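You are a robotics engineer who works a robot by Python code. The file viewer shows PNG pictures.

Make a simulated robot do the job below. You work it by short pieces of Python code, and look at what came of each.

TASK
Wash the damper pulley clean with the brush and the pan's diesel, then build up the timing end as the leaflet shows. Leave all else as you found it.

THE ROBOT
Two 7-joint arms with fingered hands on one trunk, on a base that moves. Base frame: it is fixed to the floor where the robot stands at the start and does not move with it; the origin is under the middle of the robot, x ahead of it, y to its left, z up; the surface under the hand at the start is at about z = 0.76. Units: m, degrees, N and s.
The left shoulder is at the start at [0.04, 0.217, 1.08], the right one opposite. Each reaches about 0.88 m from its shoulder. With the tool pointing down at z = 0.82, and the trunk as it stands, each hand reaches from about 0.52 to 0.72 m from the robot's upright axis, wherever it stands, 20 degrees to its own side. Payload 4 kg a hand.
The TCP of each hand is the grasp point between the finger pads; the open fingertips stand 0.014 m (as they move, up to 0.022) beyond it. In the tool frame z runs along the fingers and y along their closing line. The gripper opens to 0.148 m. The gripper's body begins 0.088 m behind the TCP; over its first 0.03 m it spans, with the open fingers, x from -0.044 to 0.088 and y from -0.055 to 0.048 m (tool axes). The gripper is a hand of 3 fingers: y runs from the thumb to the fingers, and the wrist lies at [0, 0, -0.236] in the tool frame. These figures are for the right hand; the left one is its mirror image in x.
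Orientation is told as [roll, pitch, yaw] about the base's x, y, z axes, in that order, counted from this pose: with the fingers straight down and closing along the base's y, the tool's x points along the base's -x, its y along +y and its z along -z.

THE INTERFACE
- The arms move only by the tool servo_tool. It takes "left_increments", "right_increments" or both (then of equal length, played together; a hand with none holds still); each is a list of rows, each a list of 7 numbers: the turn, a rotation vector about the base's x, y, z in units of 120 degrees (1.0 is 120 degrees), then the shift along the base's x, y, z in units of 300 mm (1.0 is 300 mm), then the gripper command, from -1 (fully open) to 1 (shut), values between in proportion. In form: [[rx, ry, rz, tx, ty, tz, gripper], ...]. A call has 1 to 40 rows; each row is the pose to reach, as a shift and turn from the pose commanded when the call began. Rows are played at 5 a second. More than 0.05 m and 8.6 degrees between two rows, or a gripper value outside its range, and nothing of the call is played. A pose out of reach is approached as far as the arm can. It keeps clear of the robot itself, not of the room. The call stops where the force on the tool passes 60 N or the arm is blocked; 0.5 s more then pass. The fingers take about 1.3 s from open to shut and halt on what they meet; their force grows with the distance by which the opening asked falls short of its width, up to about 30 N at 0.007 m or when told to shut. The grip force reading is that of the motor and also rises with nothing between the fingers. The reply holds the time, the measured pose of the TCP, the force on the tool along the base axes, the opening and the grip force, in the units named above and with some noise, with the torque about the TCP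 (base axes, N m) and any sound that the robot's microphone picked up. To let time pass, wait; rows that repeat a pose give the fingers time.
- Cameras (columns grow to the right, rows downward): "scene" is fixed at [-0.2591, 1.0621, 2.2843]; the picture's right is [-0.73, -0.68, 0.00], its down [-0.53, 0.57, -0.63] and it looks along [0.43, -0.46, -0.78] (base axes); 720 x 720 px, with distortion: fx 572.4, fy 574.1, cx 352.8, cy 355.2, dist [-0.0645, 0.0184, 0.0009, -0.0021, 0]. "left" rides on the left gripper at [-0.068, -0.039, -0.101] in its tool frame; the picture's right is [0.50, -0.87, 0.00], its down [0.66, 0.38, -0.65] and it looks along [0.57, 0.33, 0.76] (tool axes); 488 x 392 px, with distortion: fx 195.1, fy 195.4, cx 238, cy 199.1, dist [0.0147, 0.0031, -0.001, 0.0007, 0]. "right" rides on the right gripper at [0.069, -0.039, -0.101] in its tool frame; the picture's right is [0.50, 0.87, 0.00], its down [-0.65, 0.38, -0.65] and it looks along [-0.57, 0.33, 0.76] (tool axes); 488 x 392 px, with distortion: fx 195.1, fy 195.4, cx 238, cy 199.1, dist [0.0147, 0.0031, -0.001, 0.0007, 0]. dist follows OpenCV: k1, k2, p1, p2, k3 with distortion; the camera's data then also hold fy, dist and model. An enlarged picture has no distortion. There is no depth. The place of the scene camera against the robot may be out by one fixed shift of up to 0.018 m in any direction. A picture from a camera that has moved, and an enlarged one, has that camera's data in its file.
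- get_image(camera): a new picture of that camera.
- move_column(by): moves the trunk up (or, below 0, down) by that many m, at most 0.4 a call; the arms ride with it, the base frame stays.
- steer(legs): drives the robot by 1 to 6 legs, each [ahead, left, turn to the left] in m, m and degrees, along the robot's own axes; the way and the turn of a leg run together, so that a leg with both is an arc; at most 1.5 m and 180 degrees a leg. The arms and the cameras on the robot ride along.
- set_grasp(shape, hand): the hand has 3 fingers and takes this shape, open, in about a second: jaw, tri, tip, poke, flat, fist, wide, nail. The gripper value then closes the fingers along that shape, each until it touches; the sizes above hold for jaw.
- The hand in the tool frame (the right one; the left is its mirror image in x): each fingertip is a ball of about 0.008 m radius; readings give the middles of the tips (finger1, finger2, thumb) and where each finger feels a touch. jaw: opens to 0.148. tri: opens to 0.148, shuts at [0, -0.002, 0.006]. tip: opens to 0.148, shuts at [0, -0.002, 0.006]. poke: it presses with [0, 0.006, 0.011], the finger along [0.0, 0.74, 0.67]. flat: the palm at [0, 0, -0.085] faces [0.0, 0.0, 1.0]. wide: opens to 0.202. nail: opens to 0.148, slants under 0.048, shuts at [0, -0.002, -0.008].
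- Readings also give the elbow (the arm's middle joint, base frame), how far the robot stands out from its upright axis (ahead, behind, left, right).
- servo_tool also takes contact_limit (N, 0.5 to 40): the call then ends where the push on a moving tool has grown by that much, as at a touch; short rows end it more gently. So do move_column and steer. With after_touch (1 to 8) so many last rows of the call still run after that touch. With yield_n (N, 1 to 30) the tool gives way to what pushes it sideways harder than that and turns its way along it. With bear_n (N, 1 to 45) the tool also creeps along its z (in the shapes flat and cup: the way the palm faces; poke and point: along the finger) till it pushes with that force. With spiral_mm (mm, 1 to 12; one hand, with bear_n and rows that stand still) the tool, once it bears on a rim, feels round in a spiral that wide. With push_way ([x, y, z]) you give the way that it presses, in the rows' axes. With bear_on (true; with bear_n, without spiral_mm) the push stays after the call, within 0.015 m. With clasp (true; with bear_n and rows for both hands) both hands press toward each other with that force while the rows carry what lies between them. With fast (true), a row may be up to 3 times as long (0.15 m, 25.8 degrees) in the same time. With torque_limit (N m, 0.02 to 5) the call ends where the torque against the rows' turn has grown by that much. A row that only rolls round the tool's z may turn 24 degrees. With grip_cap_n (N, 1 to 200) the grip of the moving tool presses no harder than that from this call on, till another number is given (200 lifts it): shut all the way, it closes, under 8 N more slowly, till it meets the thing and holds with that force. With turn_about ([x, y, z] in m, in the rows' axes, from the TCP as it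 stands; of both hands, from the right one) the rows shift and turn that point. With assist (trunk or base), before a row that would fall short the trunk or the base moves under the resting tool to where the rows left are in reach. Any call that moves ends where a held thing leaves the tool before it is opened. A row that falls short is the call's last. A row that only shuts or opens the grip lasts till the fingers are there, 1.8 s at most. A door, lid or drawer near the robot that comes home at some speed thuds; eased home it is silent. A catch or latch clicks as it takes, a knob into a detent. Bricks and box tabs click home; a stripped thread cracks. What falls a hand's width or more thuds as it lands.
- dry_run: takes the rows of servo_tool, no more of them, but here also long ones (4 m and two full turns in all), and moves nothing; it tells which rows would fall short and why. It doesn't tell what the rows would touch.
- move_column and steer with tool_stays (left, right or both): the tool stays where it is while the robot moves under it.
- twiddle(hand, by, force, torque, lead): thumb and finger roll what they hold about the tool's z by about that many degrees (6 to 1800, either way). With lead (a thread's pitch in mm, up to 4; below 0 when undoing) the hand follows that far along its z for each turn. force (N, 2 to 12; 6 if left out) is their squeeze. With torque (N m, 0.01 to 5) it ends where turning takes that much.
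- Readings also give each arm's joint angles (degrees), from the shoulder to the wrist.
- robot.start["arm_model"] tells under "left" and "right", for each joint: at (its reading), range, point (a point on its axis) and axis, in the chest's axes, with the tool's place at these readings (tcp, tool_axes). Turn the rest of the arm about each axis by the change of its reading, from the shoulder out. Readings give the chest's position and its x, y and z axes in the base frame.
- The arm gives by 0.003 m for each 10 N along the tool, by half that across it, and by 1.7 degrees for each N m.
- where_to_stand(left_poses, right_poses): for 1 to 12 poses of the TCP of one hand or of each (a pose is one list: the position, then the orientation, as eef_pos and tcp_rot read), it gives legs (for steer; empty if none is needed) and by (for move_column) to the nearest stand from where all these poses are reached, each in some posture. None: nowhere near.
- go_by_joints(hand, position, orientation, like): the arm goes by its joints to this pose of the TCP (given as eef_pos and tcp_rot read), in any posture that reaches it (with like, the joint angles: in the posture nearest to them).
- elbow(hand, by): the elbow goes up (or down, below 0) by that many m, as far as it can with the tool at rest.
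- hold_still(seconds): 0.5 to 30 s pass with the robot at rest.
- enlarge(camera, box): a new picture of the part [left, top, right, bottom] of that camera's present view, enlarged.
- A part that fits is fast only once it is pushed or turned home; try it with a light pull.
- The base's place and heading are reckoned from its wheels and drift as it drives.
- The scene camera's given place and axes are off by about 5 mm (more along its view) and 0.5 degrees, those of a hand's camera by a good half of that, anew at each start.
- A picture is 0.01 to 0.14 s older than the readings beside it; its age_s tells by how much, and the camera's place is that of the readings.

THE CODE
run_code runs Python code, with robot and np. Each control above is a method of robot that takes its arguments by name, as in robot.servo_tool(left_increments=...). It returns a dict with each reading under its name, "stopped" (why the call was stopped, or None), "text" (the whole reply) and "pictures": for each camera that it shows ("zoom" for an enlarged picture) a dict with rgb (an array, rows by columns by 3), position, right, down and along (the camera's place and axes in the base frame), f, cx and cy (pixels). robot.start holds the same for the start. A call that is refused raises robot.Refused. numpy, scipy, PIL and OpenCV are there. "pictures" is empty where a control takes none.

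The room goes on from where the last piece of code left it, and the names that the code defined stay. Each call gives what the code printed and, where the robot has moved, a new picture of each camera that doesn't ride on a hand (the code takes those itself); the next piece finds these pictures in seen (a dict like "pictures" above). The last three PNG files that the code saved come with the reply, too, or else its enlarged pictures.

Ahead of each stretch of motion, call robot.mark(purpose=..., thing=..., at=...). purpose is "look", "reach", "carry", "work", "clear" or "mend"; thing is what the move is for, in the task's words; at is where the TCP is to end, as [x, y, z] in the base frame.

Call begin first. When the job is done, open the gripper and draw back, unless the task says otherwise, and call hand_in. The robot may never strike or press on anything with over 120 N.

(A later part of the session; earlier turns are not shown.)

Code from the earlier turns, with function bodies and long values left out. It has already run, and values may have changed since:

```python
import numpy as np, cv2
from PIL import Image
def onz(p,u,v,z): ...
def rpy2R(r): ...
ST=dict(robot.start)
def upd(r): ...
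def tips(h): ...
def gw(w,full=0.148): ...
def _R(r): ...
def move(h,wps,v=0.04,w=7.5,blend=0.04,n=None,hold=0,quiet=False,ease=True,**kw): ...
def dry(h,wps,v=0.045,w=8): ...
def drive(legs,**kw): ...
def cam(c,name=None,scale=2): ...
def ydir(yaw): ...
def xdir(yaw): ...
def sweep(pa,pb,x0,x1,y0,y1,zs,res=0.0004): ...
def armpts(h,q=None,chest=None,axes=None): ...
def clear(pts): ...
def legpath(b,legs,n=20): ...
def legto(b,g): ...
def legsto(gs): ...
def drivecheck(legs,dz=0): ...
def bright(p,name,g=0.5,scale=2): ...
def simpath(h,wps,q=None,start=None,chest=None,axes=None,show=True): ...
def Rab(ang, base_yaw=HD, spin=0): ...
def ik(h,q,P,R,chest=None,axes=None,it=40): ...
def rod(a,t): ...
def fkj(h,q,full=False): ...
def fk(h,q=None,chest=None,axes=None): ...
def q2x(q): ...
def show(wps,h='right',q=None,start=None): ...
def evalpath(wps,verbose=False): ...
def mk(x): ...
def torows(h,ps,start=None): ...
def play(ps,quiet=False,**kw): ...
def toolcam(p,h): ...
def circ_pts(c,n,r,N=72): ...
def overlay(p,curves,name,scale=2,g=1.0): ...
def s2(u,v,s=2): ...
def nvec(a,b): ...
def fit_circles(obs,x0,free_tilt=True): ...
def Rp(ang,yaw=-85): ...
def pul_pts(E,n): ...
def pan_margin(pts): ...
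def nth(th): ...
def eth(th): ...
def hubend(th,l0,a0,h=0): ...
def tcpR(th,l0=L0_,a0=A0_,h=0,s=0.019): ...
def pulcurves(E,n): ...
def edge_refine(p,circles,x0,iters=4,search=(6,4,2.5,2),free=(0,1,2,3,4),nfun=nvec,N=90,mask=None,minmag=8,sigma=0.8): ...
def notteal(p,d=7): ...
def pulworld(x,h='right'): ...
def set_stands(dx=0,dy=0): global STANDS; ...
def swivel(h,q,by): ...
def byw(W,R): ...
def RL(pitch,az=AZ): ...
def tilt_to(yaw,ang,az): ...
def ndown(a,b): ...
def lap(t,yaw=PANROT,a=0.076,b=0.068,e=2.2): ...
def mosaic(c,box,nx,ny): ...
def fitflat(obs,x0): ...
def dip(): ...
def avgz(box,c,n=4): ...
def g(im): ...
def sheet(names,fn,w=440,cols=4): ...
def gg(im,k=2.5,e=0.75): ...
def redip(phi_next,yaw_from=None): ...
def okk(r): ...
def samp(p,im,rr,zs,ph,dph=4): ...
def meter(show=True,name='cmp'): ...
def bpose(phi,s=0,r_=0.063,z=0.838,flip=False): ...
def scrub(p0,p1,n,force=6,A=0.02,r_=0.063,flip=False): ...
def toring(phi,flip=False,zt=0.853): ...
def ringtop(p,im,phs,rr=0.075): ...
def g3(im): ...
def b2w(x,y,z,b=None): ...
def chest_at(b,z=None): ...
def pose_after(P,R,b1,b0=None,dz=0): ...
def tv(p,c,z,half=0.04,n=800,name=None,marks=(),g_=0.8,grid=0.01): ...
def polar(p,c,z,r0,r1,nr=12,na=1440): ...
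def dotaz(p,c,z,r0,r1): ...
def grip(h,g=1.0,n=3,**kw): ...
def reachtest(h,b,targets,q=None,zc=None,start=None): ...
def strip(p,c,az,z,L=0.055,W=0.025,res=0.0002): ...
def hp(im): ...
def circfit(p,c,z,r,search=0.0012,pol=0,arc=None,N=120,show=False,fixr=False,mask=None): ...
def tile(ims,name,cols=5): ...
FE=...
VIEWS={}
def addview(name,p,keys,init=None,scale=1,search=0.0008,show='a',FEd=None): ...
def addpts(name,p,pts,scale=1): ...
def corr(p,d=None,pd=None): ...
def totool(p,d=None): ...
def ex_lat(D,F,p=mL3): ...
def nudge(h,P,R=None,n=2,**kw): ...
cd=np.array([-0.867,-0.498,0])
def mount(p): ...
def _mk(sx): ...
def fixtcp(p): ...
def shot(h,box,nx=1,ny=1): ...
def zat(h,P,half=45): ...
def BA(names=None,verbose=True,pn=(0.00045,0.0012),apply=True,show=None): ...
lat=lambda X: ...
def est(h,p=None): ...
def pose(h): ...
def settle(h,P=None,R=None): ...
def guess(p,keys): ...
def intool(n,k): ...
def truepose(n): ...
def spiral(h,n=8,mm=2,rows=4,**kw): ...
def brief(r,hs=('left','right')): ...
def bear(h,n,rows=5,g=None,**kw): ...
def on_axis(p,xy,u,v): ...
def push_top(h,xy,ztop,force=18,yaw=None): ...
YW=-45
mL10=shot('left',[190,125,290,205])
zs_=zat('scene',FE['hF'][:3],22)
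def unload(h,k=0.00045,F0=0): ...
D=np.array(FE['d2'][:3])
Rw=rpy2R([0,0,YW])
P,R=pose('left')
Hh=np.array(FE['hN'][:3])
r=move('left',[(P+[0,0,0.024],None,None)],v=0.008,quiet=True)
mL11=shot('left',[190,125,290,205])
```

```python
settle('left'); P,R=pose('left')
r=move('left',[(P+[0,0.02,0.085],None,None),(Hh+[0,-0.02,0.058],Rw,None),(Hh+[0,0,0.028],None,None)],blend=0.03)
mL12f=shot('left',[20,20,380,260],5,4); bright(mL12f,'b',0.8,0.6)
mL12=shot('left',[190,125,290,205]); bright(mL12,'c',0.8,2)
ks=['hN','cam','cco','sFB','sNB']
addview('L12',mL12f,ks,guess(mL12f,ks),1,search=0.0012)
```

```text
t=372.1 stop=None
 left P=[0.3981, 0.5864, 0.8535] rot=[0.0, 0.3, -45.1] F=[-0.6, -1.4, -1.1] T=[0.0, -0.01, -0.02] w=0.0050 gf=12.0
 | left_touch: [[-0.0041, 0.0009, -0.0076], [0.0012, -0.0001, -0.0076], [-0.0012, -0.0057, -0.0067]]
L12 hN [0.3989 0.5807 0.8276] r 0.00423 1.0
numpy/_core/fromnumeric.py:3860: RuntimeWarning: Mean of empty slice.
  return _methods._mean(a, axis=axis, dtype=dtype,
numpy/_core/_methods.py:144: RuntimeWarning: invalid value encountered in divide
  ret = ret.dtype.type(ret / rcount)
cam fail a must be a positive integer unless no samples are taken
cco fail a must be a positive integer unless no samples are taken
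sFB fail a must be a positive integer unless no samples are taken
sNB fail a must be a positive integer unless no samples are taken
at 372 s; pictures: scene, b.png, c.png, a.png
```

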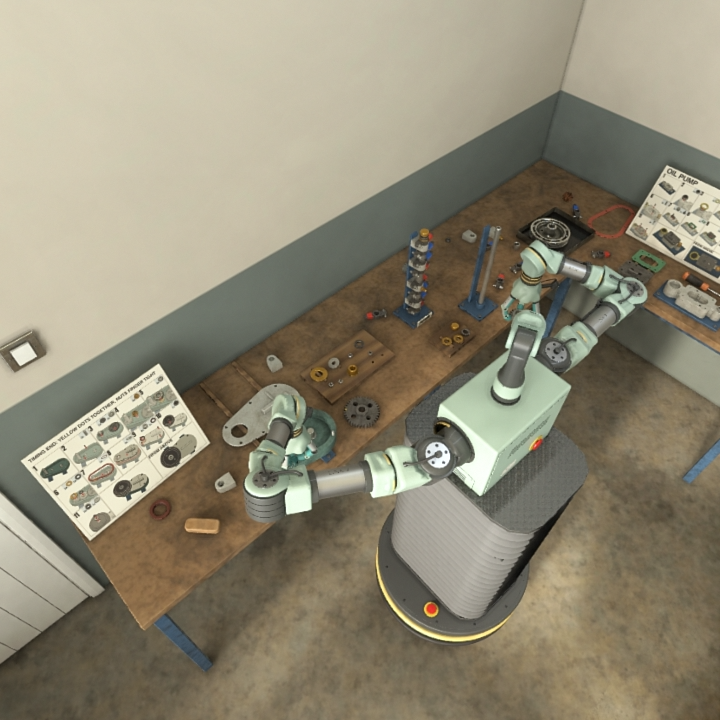

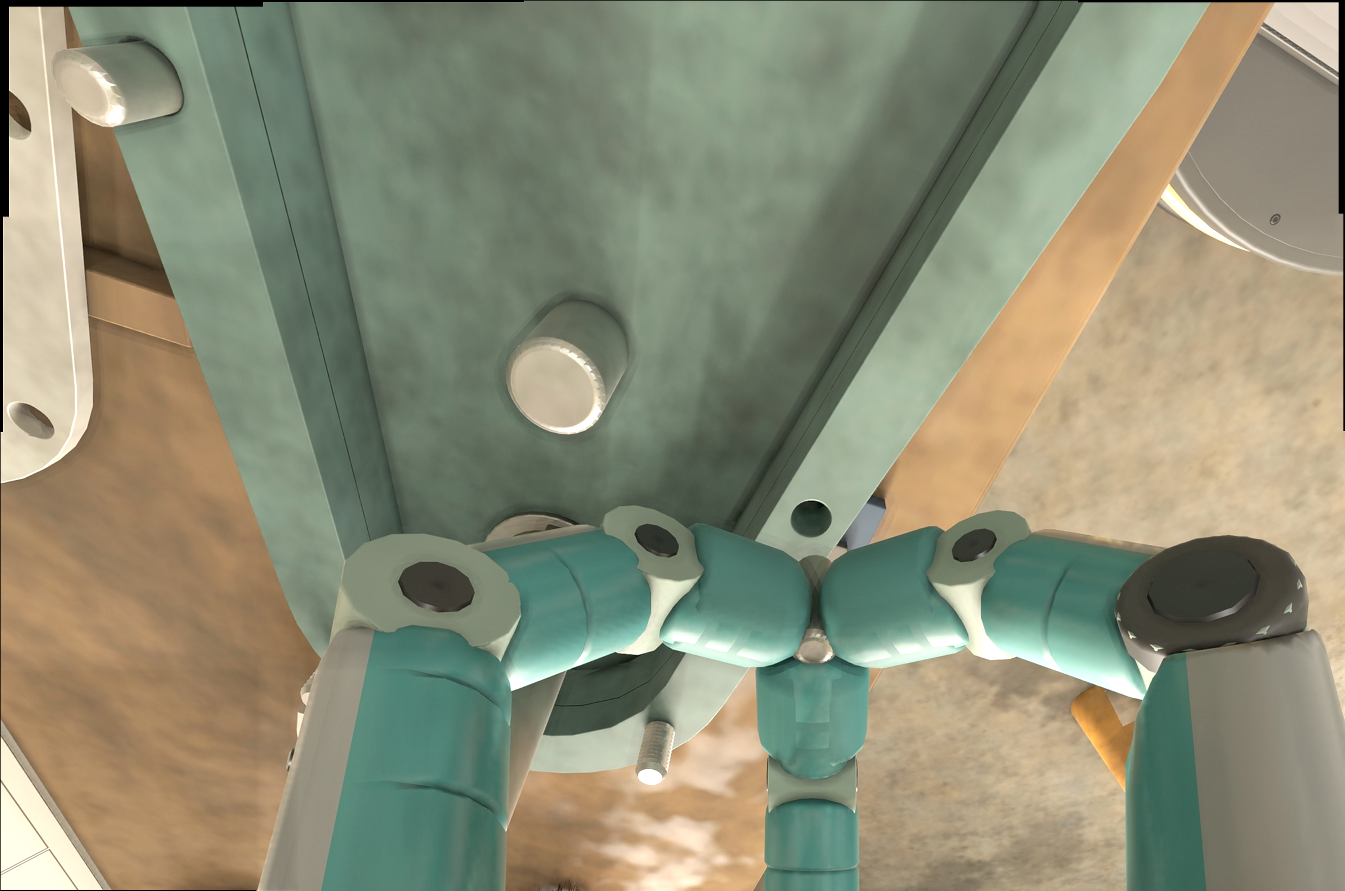

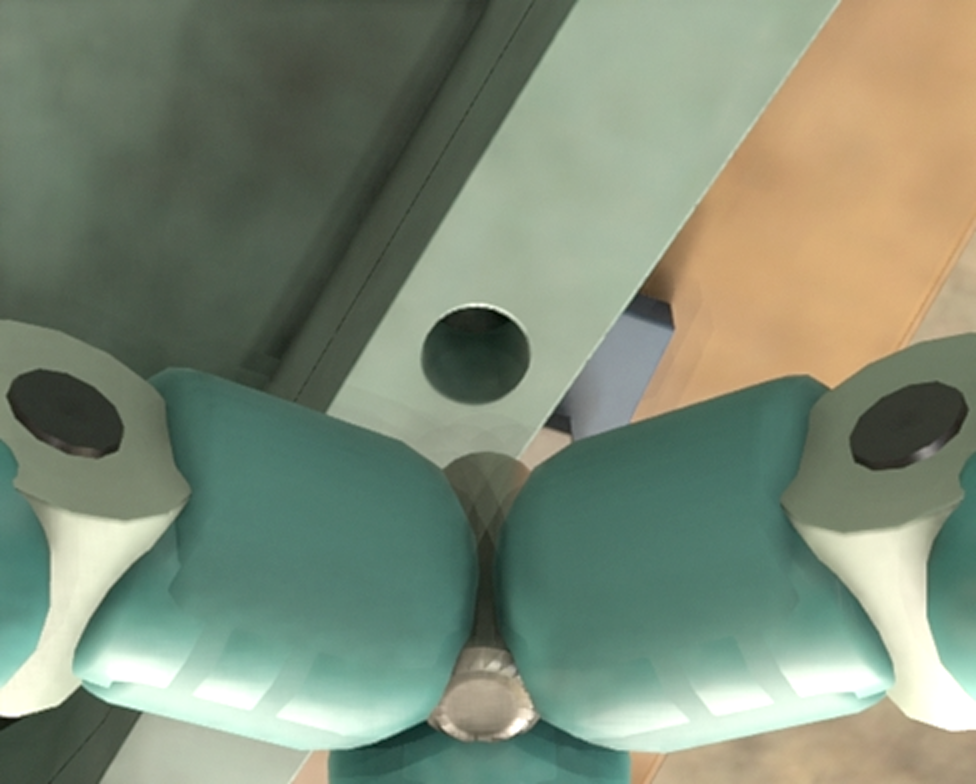

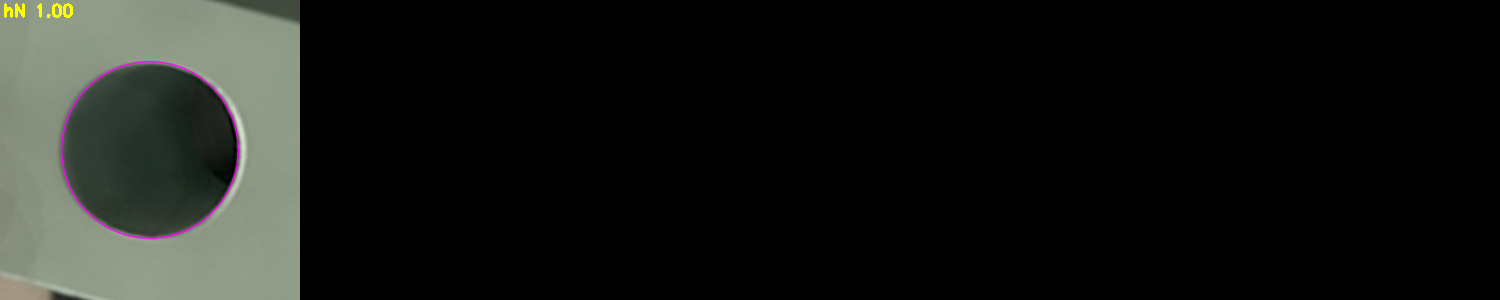

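```python
import warnings; warnings.filterwarnings('ignore')
FE['idl'][3]=0.0073
addview('L12',mL12f,['hN','idl','sNS'],dict(guess(mL12f,['hN']),idl=(553/0.6,387/0.6),sNS=(651/0.6,777/0.6)),1,search=0.0005)
_=BA(show=['hN','idl','sNS','crk','cam']); print('hole in tool',intool('L12','hN').round(4))
t_=totool(mL12); foot=onz(t_,486/2,452/2,0.0107)-0.004*cd; print('foot',foot.round(4),'top',onz(t_,484/2,707/2,-0.0123).round(4))
settle('left',*truepose('L12')); Hh=np.array(FE['hN'][:3]); Pin=Hh-Rw@foot
if np.linalg.norm(intool('L12','hN')[:2])<0.005:
    robot.mark(purpose="work",thing="second dowel (into the flange's near hole)",at=np.round(Pin-[0,0,0.01],3).tolist())
    r=move('left',[(Pin+[0,0,0.008],Rw,None),(Pin+[0,0,0.0005],Rw,None)],v=0.007,quiet=True)
    r=bear('left',9,6,grip_cap_n=18); print(Pin,settle('left'))
```

```text
L12 hN [0.3989 0.5807 0.8276] r 0.00423 1.0
L12 idl [0.4515 0.5685 0.8244] r 0.00748 0.83
L12 sNS [0.4208 0.6507 0.8436] r 0.00294 1.0
left mm [ 0.3  0.7 -2.8] +- [0.4 0.3 1.3] deg [-0.2   0.01 -0.12]
right mm [-0. -0. -0.] +- [2. 2. 2.] deg [ 0. -0. -0.]
rms 0.45 pose rms mm 0.53 deg 0.02
{'cam': [0.4436, 0.4838, 0.8263], 'crk': [0.4543, 0.6314, 0.896], 'hN': [0.399, 0.5835, 0.828], 'idl': [0.4516, 0.5702, 0.8275], 'sNS': [0.421, 0.6552, 0.8439]}
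hole in tool [-0.0023 -0.0011  0.0265]
foot [ 0.0004 -0.0005  0.0107] top [ 0.0004 -0.0002 -0.0123]
t=374.7 stop=None
 left P=[0.4013, 0.5826, 0.8371] rot=[0.2, -0.3, -45.0] F=[-2.4, 1.4, 9.7] T=[-0.04, -0.04, 0.01] w=0.0050 gf=17.5
 | left_mean force: [-0.95, 0.94, 6.4]
 | left_touch: [[-0.0042, 0.001, -0.0062], [0.0025, 0.0002, -0.005], [-0.0007, -0.0043, -0.0053]]
[0.39959239 0.58360372 0.83867672] [0.40165075 0.58187043 0.83685776]
at 375 s; pictures: scene, a.png
```

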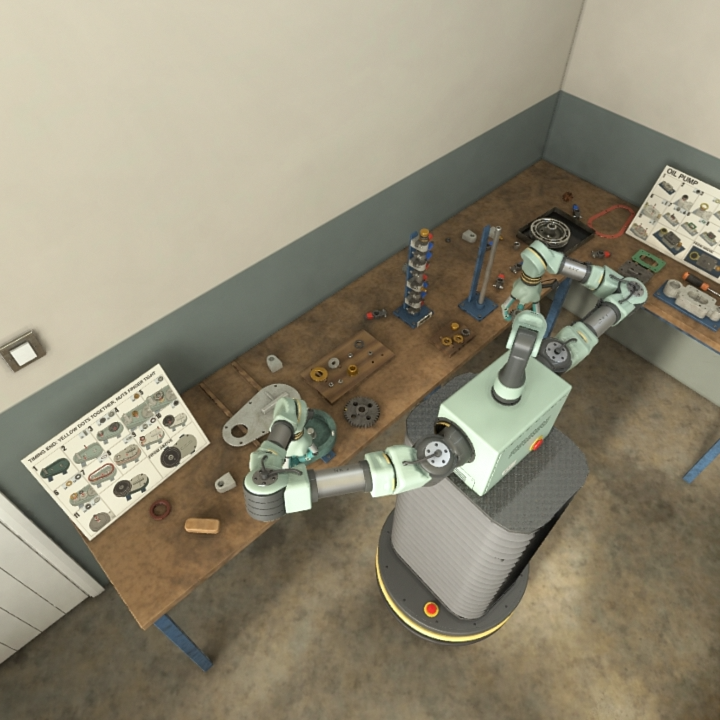

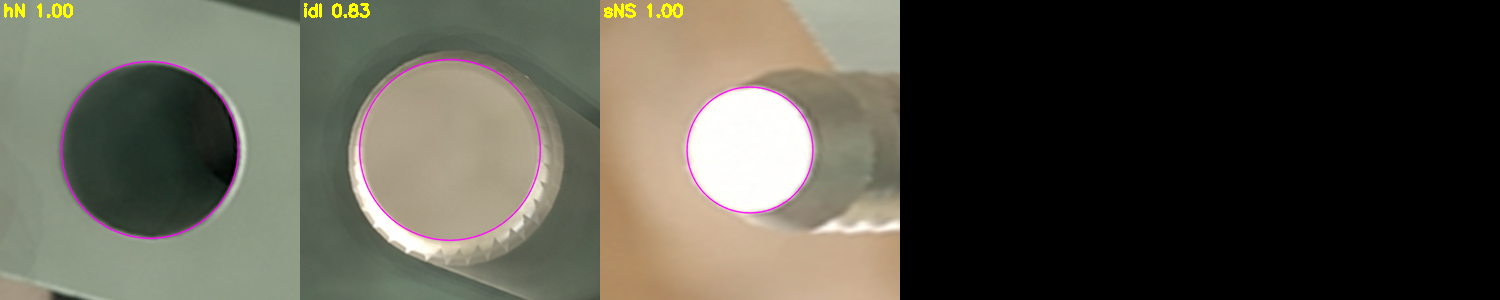

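```python
mL13=shot('left',[190,145,290,225]); bright(mL13,'a',0.8,2)
P,R=pose('left'); d=np.r_[(Pin-P)[:2],0]
r=play({'left':[(P+d*k+[0,0,0.002],R,1.0) for k in (0.2,0.5,0.8,1,1,1,1,1)]},bear_n=6); print(settle('left'))
mL14=shot('left',[190,145,290,225]); bright(mL14,'b',0.8,2)
```

```text
t=376.5 stop=None
 left P=[0.3993, 0.5835, 0.8364] rot=[0.2, -0.6, -45.1] F=[0.7, -1.8, 4.9] T=[0.02, -0.03, -0.03] w=0.0052 gf=18.2
 | left_mean force: [1.61, -0.76, 5.38]
 | left_touch: [[-0.0028, 0.0023, -0.0053], [0.0023, 0.0001, -0.0056], [-0.0004, -0.0049, -0.0051]]
[0.39895389 0.58239173 0.83653754]
at 377 s; pictures: scene, a.png, b.png
```

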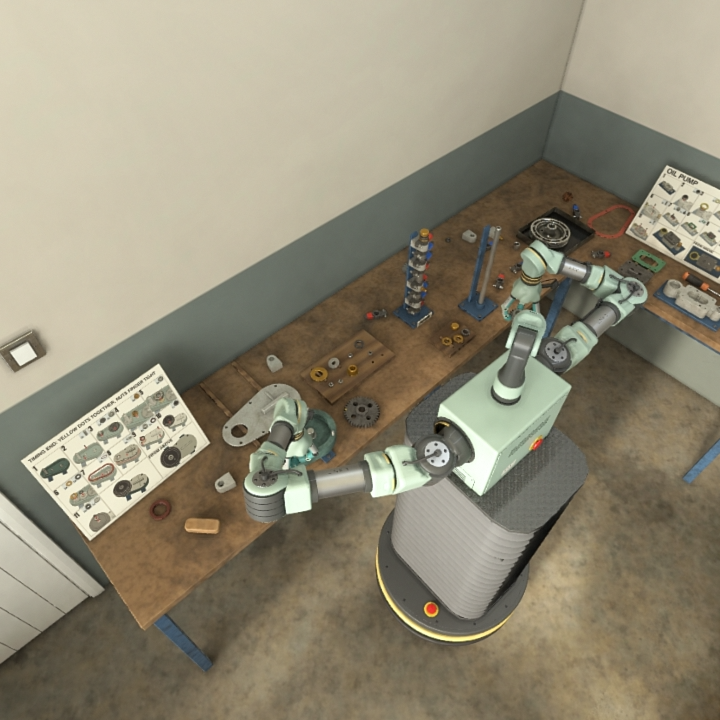

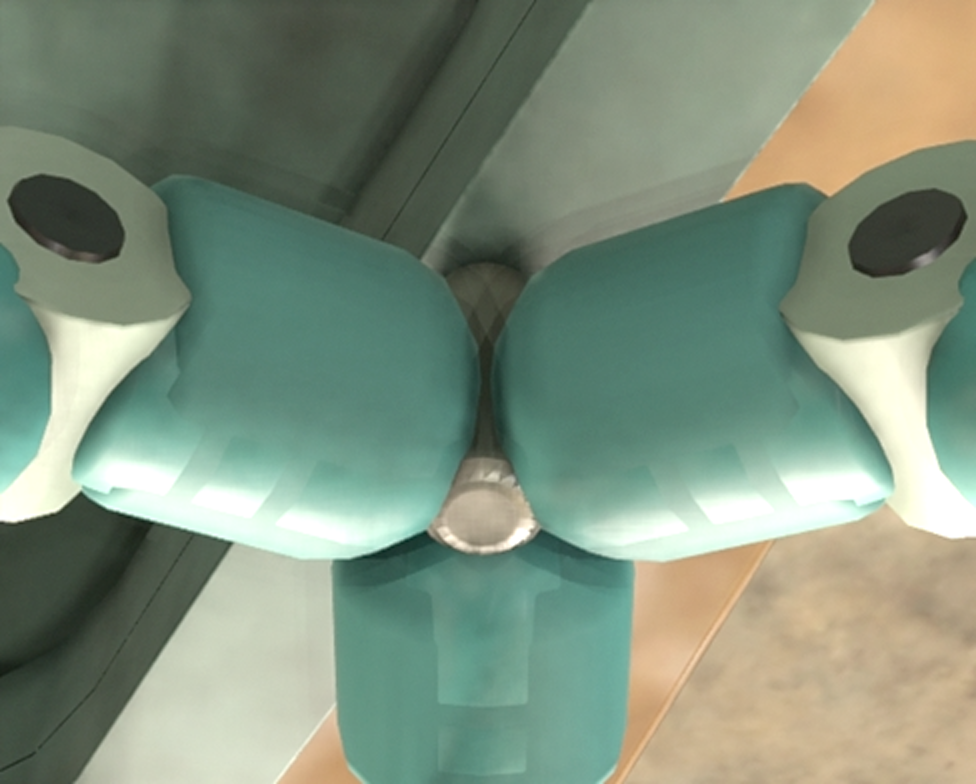

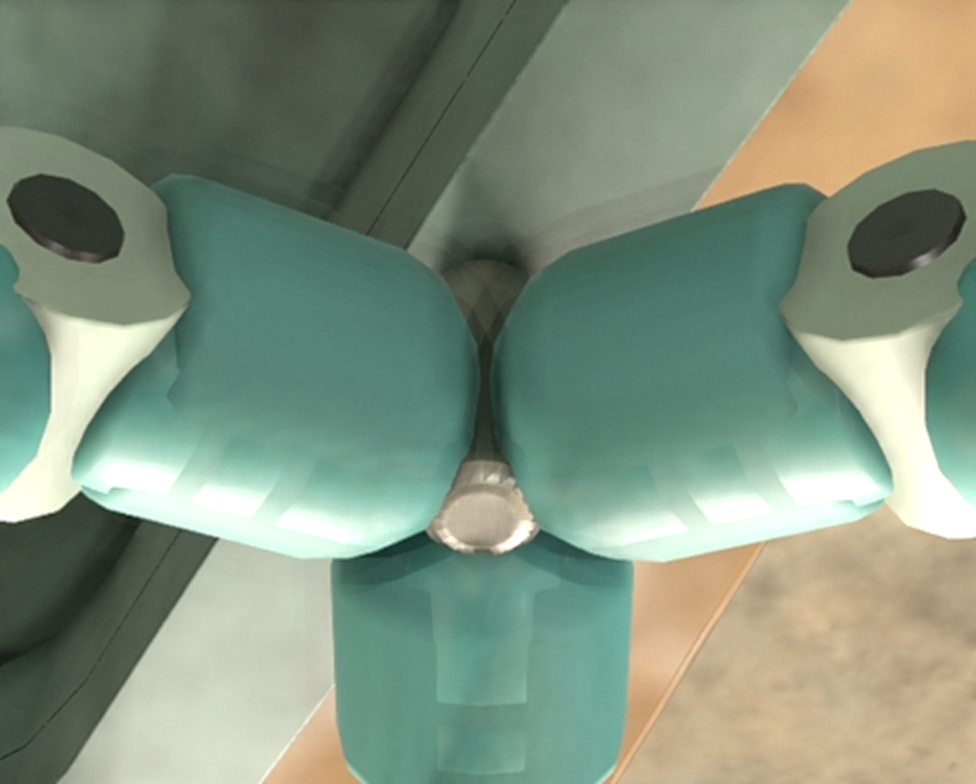

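```python
mL14f=shot('left',[20,20,300,280],4,4); bright(mL14f,'b',0.8,0.6)
FE['dF']=[*FE['hF'][:2],FE['hF'][2]+0.012,0.0027]
addpts('L12',mL12f,dict(dF=(84,87)),0.6)
ks=['idl','sNS']; addview('L14',mL14f,ks,guess(mL14f,ks),1,search=0.0007)
_=BA(show=['hN','idl','sNS','dF','hF']); print('hole in tool',intool('L14','hN').round(4))
t_=totool(mL14); print('foot',[(onz(t_,485/2,260/2,z_)-0.004*cd).round(4) for z_ in (0.0085,0.0095,0.0105)],'top',onz(t_,484/2,518/2,-0.0123).round(4))
```

```text
L14 idl [0.45   0.5669 0.8275] r 0.00742 0.65
L14 sNS [0.4203 0.6481 0.8439] r 0.00289 0.99
left mm [ 0.4  0.7 -2.8] +- [0.4 0.3 1.3] deg [-0.21  0.01 -0.13]
right mm [-0.  0. -0.] +- [2. 2. 2.] deg [-0. -0.  0.]
rms 0.45 pose rms mm 0.52 deg 0.02
{'dF': [0.5082, 0.54, 0.84], 'hF': [0.5083, 0.5391, 0.8277], 'hN': [0.3989, 0.5835, 0.8277], 'idl': [0.4516, 0.5702, 0.8273], 'sNS': [0.4208, 0.6553, 0.8436]}
hole in tool [0.0012 0.0009 0.0092]
foot [array([-0.0007, -0.001 ,  0.0085]), array([-0.0002, -0.0006,  0.0095]), array([ 0.0004, -0.0003,  0.0105])] top [ 0.0008  0.0001 -0.0123]
at 377 s; pictures: b.png, a.png
```

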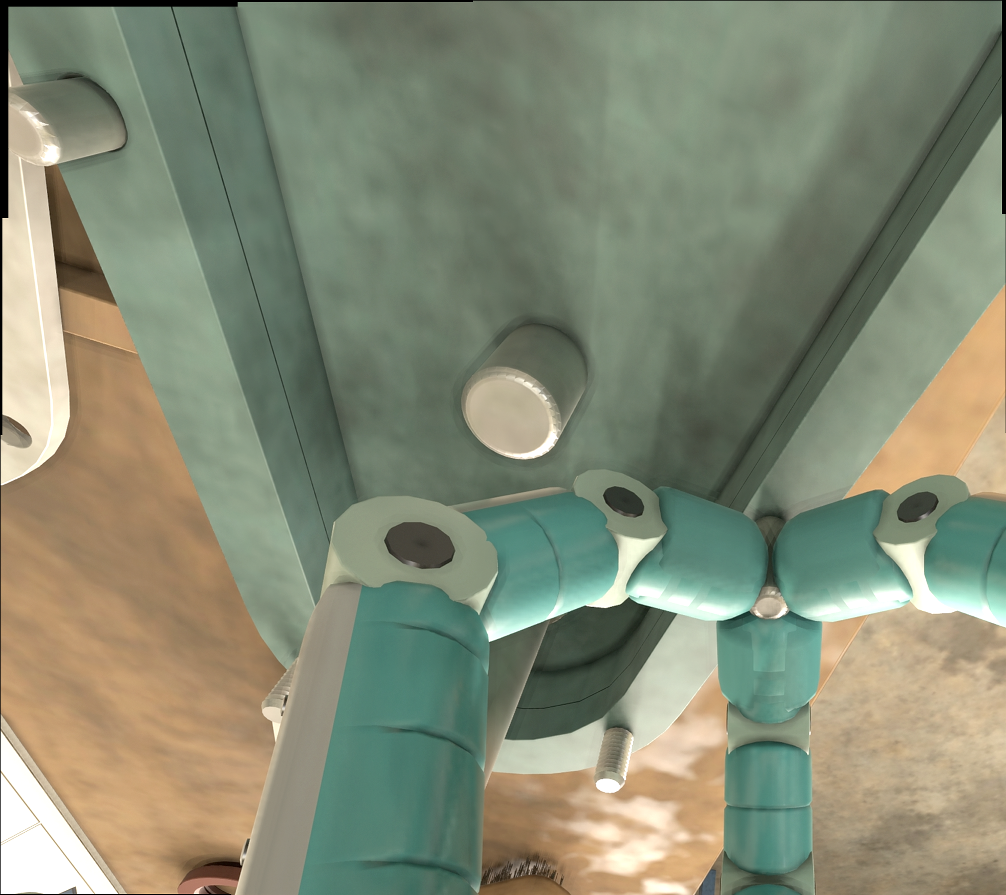

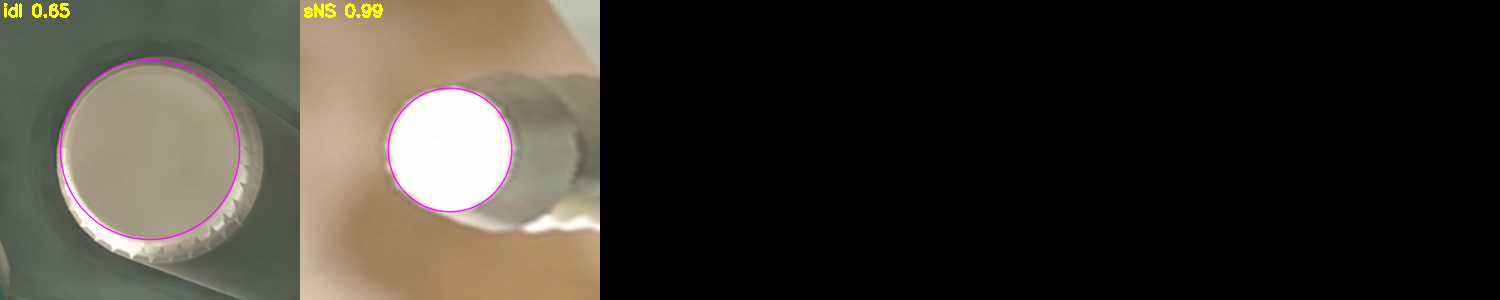

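```python
P,R=pose('left'); d=np.array([0.0001,0.0026,0])
r=play({'left':[(P+d*k,R,1.0) for k in (0.25,0.5,0.7,0.85,1,1,1,1,1)]},bear_n=6); print(settle('left'))
mL14=shot('left',[190,145,290,225]); bright(mL14,'b',0.8,2)
```

```text
t=378.6 stop=None
 left P=[0.3992, 0.5857, 0.8327] rot=[0.1, -0.5, -45.1] F=[1.8, -1.8, 5.2] T=[0.0, -0.03, -0.01] w=0.0051 gf=17.7
 | left_mean force: [1.62, -1.81, 2.84]
 | left_touch: [[-0.0043, 0.0018, -0.005], [0.0032, 0.0012, -0.0064], [-0.0012, -0.0049, -0.006]]
[0.39985699 0.58502348 0.83340816]
at 379 s; pictures: scene, b.png
```

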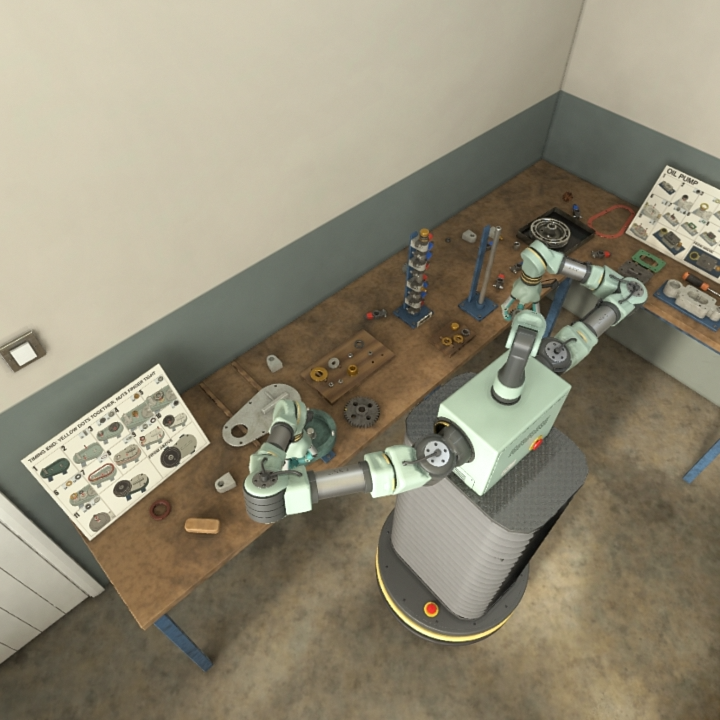

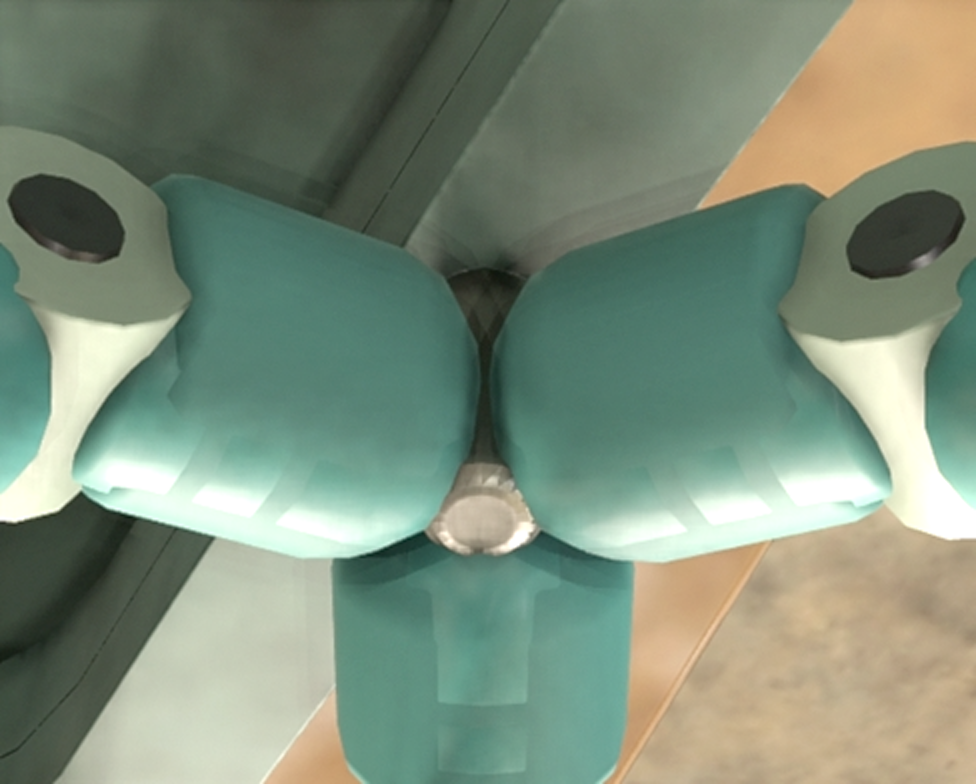

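```python
P,R=pose('left'); d=np.array([0.0003,-0.0013,0])
r=play({'left':[(P+d*k,R,1.0) for k in (0.5,1,1,1,1,1)]},bear_n=11); print(settle('left'))
if pose('left')[0][2]<0.8305:
    unload('left'); robot.mark(purpose="work",thing="second dowel (press home)",at=np.round(np.r_[FE['hN'][:2],0.837],3).tolist())
    r=push_top('left',FE['hN'][:2],FE['hN'][2]+0.015); print(settle('left'))
```

```text
t=380.1 stop=None
 left P=[0.3998, 0.5858, 0.8304] rot=[0.2, -0.4, -45.0] F=[2.8, 2.1, 10.2] T=[0.01, 0.0, -0.01] w=0.0053 gf=18.4
 | left_mean force: [2.06, 1.32, 8.13]
 | left_touch: [[-0.004, 0.0025, -0.005], [0.0014, 0.0007, -0.0064], [-0.0006, -0.0051, -0.006]]
[0.39946138 0.5844854  0.82993052]
t=384.2 stop=None
 left P=[0.3989, 0.5847, 0.8353] rot=[0.3, -0.5, -45.1] F=[-0.5, 2.0, 15.0] T=[-0.03, -0.03, -0.04] w=0.0003 gf=25.0
 | left_mean force: [0.15, 1.08, 8.58]
 | heard: snap
[0.39886145 0.58427086 0.83667271]
at 384 s; pictures: scene
```

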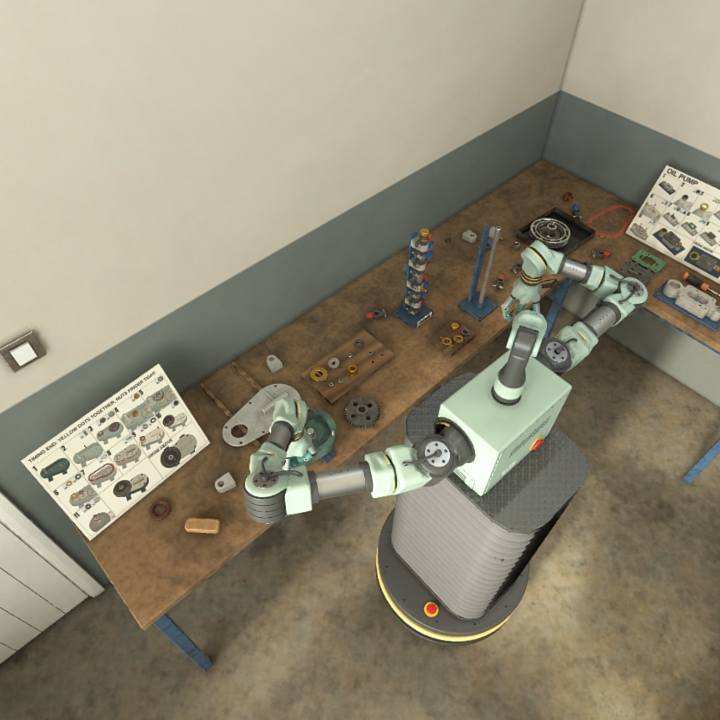

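```python
def cview(n): return corr(VIEWS[n]['p'],pd=VIEWS[n]['pd'])
c0,c1,c8=cview('L0'),cview('L1'),cview('L8'); c1t=cview('L1t')
for z_ in(0.783,0.786,0.789):
    a_=circfit(c0,onz(c0,269/1.3,811/1.3,z_),z_,0.0185,0.001); b_=circfit(c1t,onz(c1t,232,647,z_),z_,0.0185,0.002,arc=(150,110)); print(z_,a_[0].round(4),round(a_[1],4),a_[2],b_[0].round(4),round(b_[1],4),b_[2])
cm=np.array(FE['cam'][:3])
ims=[tv(c0,cm,0.8235,half=0.018,n=500,grid=0.005),tv(c8,cm,0.8235,half=0.018,n=500,grid=0.005),tv(c8,cm,0.8215,half=0.018,n=500,grid=0.005)]
ims+=[tv(c0,a_[0],0.786,half=0.025,n=500,grid=0.005),tv(c1t,a_[0],0.786,half=0.025,n=500,grid=0.005),tv(c1,(0.4555,0.6314),0.868,half=0.022,n=500,grid=0.005)]
tile(ims,'a',3)
```

```text
0.783 [0.3974 0.3047 0.783 ] 0.0187 0.93 [0.3972 0.3037 0.783 ] 0.019 0.81
0.786 [0.3976 0.306  0.786 ] 0.0186 0.91 [0.3986 0.3068 0.786 ] 0.0188 0.78
0.789 [0.3978 0.3072 0.789 ] 0.0185 0.89 [0.4001 0.3098 0.789 ] 0.0186 0.79
at 384 s; pictures: a.png
```

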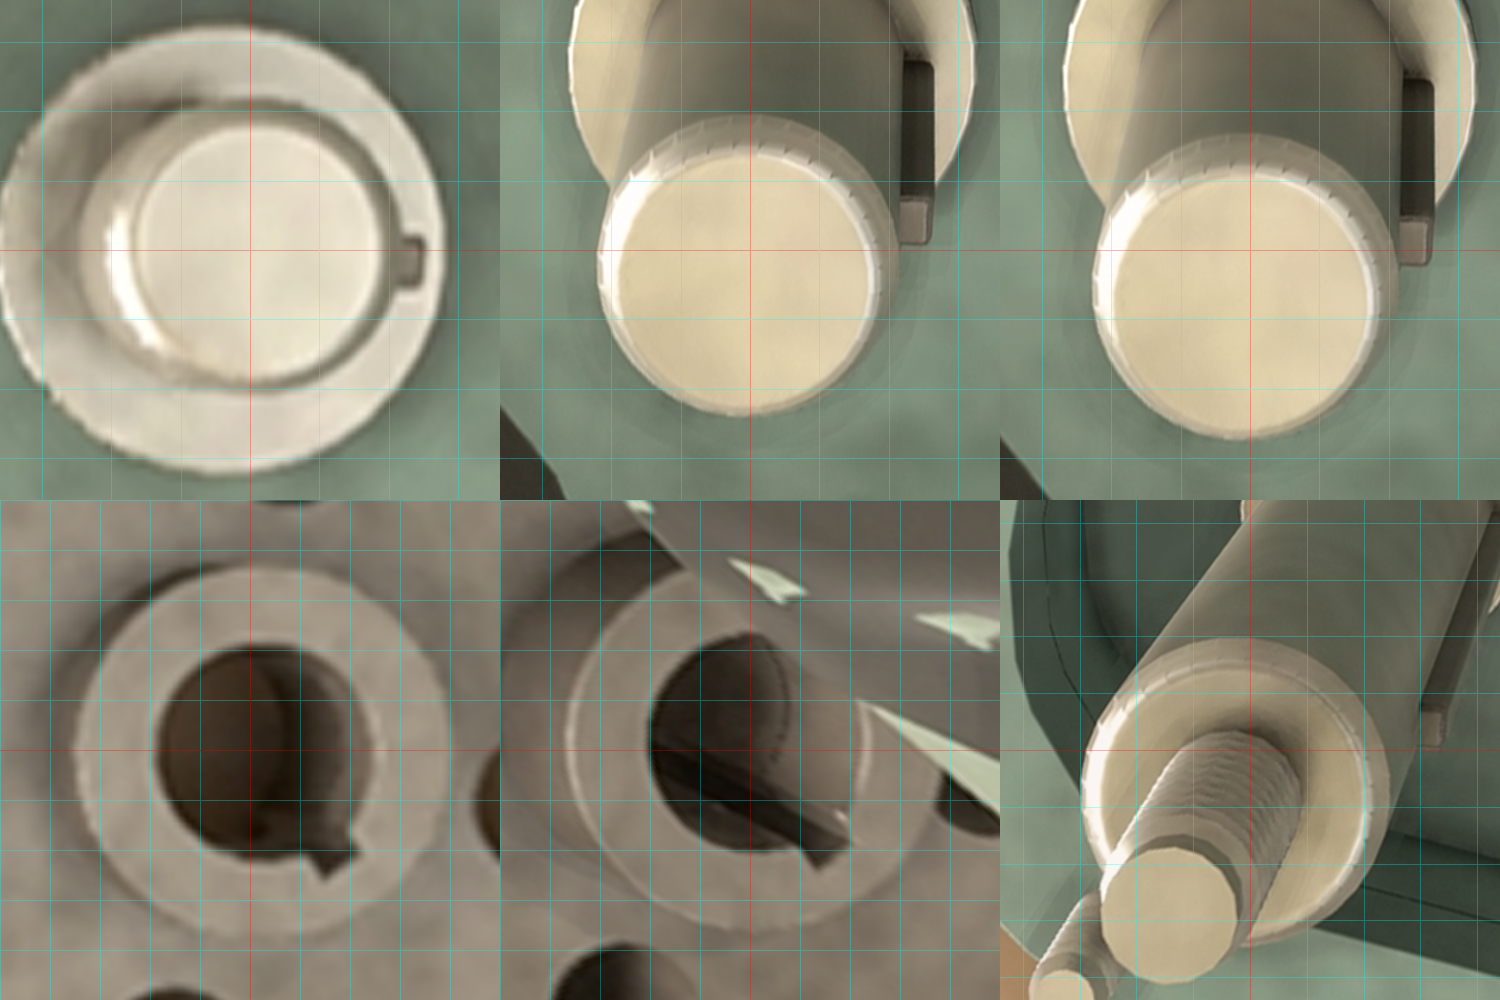

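```python
FE['cgh']=[0.3975,0.3053,0.7845,0.0187]; CG=np.array(FE['cgh'][:3])
unload('left'); P,R=pose('left')
wp=[(P+[0,0,0.045],None,None),(CG+[0,0.06,0.095],[0,0,-60],gw(0.048)),(CG+[0,0,0.04],None,None)]
robot.mark(purpose="reach",thing="cam gear",at=np.round(CG,3).tolist())
r=move('left',wp,blend=0.03,grip_cap_n=200); print(r['left_fingertips'],r['left_elbow'])
mL15=shot('left',[130,60,350,240],3,3); bright(mL15,'b',0.8,1)
addview('L15',mL15,['cgh','cdot'],guess(mL15,['cgh','cdot']),1,search=0.0012)
```

```text
t=386.8 stop=None
 left P=[0.3967, 0.3078, 0.8235] rot=[0.0, 0.6, -59.8] F=[0.2, -0.7, 0.3] T=[0.02, 0.0, -0.04] w=0.0481 gf=0.0
[[-0.0269, 0.0157, -0.0084], [0.0268, 0.0163, -0.0079], [-0.0003, -0.0317, -0.008]] [0.3968, 0.5672, 1.1604]
L15 cgh [0.3973 0.3004 0.7845] r 0.01827 0.97
L15 cdot [0.4378 0.3317 0.7768] r 0.00237 0.46
at 387 s; pictures: scene, b.png, a.png
```

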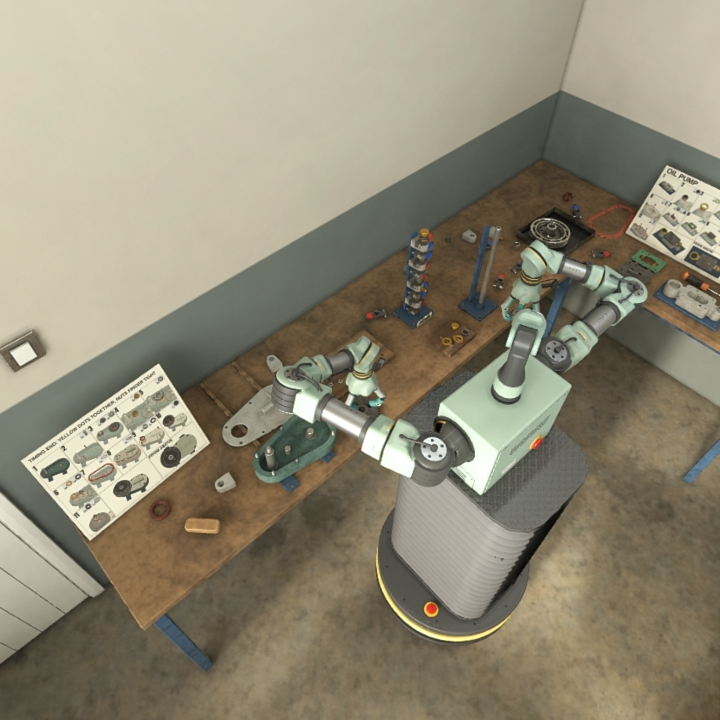

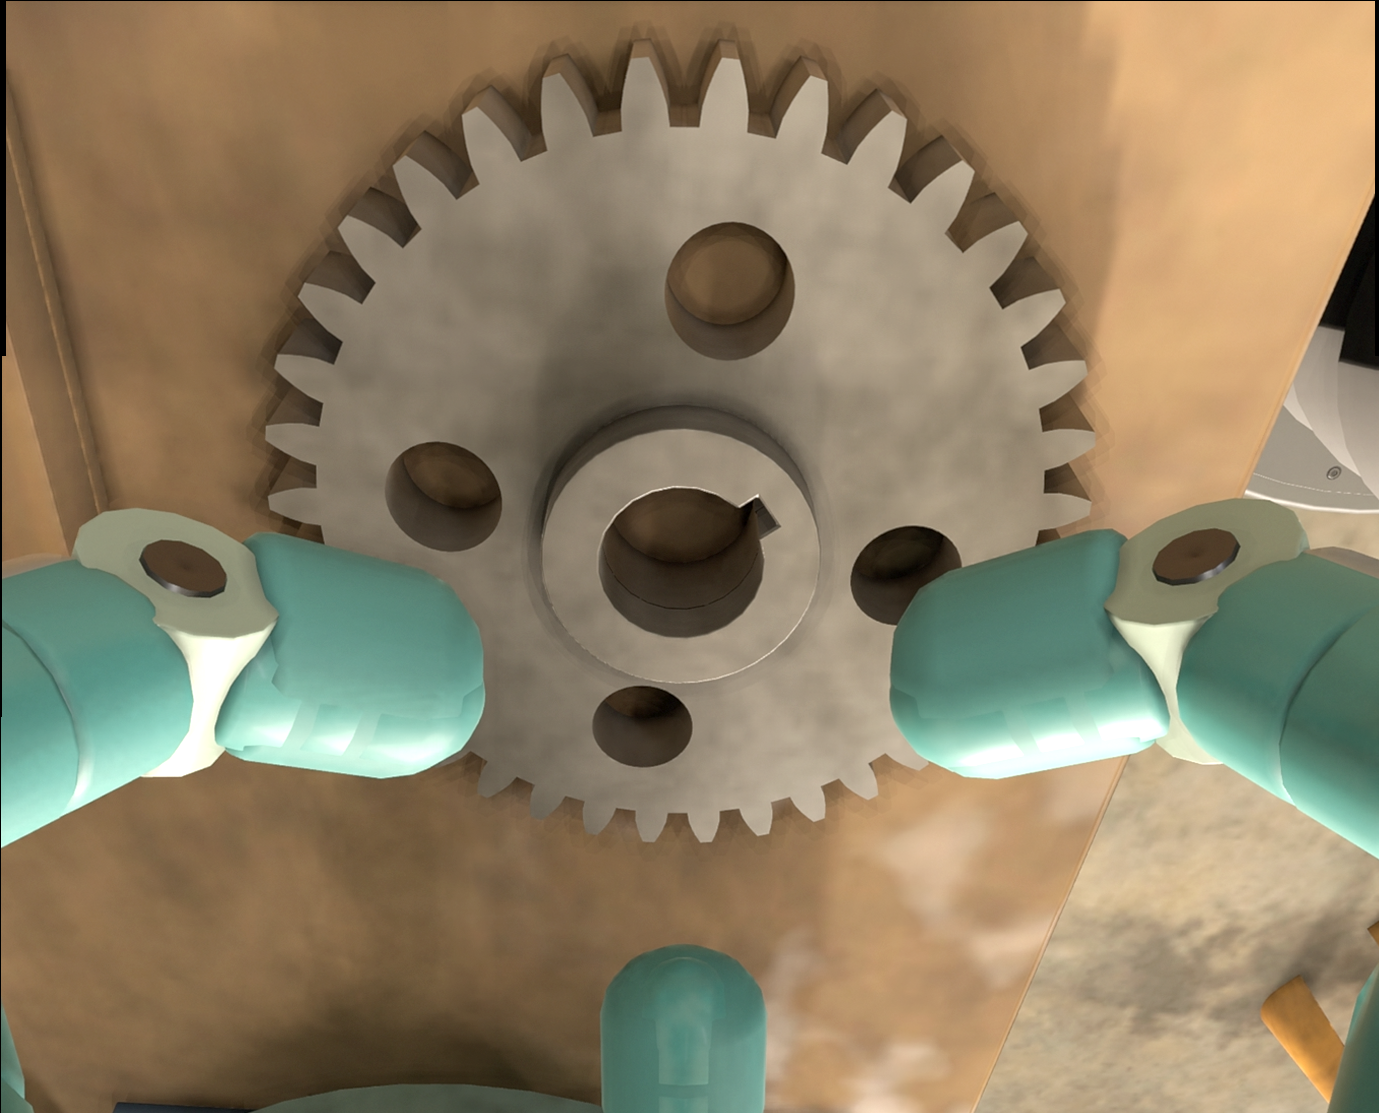

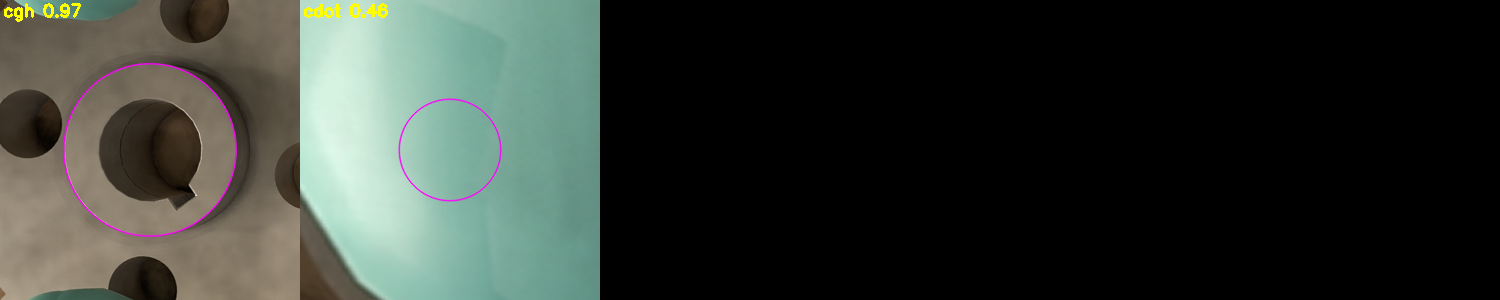

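```python
del VIEWS['L15']['obs']['cdot']
def addcirc(name,key,**kw):
    p=VIEWS[name]['p']; g_=guess(p,[key])[key]; x,y,z_,r_=FE[key]; VIEWS[name]['obs'][key]=circfit(p,onz(p,*g_,z_),z_,r_,**kw); return VIEWS[name]['obs'][key]
print(addcirc('L0','cgh',search=0.001))
_=BA(show=['cgh','cdot']); CG=np.array(FE['cgh'][:3]); print(intool('L15','cgh').round(4))
c15=cview('L15'); ZF=CG[2]-0.008
hs=[circfit(c15,onz(c15,u,v,ZF),ZF,0.008,0.001,-1) for u,v in[(730,290),(443,496),(642,727)]]
print([(h_[0].round(4),round(h_[1],4),h_[2],round(np.degrees(np.arctan2(*(h_[0]-CG)[1::-1])),2),round(np.linalg.norm((h_[0]-CG)[:2]),4)) for h_ in hs])
kw_=[onz(c15,u,v,CG[2]) for u,v in[(739,508),(758,495),(780,527),(760,540)]]; print(np.degrees(np.arctan2(*(np.mean(kw_,0)-CG)[1::-1])),np.linalg.norm(kw_[1]-kw_[2]))
settle('left',*truepose('L15')); Rw=rpy2R([0,0,-60])
move('left',[(np.r_[CG[:2],ZF+0.003],Rw,None)],v=0.015,quiet=True)
r=bear('left',3,3); r=grip('left',1.0,2,grip_cap_n=200,bear_n=3)
mL16=shot('left',[130,85,350,265],3,3)
P=settle('left'); robot.mark(purpose="carry",thing="cam gear",at=np.round(P+[0,0,0.012],3).tolist())
r=move('left',[(P+[0,0,0.014],None,None)],v=0.005,hold=1); print(r['left_fingertips'])
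mL17=shot('left',[130,85,350,265],3,3); Image.fromarray(np.hstack([cv2.resize(m['rgb'],(860,700)) for m in(mL16,mL17)])).save('a.png')
```

```text
(array([0.39898772, 0.30778721, 0.7845    ]), np.float64(0.018564616894698904), 0.9)
left mm [ 0.3  0.7 -2.8] +- [0.4 0.3 1.3] deg [-0.2   0.01 -0.13]
right mm [-0. -0.  0.] +- [2. 2. 2.] deg [-0. -0. -0.]
rms 0.44 pose rms mm 0.53 deg 0.02
{'cdot': [0.4398, 0.3342, 0.7768], 'cgh': [0.3976, 0.3044, 0.7824]}
[-0.002  -0.0005  0.0423]
[(array([0.3918, 0.2718, 0.7744]), np.float64(0.008), 1.0, np.float64(-100.1), np.float64(0.0331)), (array([0.4302, 0.2985, 0.7744]), np.float64(0.008), 1.0, np.float64(-10.27), np.float64(0.0332)), (array([0.4035, 0.3369, 0.7744]), np.float64(0.0079), 1.0, np.float64(79.64), np.float64(0.033))]
-145.84183223734308 0.005461322087493674
t=389.2 stop=None
 left P=[0.3963, 0.3045, 0.774] rot=[0.2, 0.0, -59.7] F=[0.0, -0.9, 1.8] T=[0.02, 0.0, 0.03] w=0.0481 gf=0.0
 | left_mean force: [0.19, 0.35, 0.09]
 | left_touch: [[-0.0247, 0.0127, 0.0004], -, [-0.001, -0.0279, -0.0007]]
t=390.3 stop=None
 left P=[0.3965, 0.3046, 0.7741] rot=[0.2, -0.1, -59.7] F=[1.6, 0.9, 0.5] T=[-0.03, 0.04, -0.03] w=0.0347 gf=30.4
 | left_mean force: [0.36, -0.33, 2.41]
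 | left_touch: [[-0.017, 0.0107, -0.0085], [0.0157, 0.009, -0.0094], [-0.001, -0.0183, -0.0083]]
 tips [[-0.0217, 0.0121, -0.009], [0.021, 0.0125, -0.009], [0.0, -0.0239, -0.0094]]
t=391.9 stop=None
 left P=[0.3977, 0.3046, 0.7872] rot=[0.1, 0.0, -59.7] F=[-0.1, 0.0, -8.2] T=[0.03, 0.01, 0.0] w=0.0285 gf=29.8
 | left_touch: [[-0.0172, 0.009, -0.0059], [0.014, 0.0127, -0.0006], [-0.0022, -0.0181, -0.0015]]
[[-0.0197, 0.0096, -0.0104], [0.0201, 0.0103, -0.0078], [0.0001, -0.0225, -0.0081]]
at 392 s; pictures: scene, a.png
```

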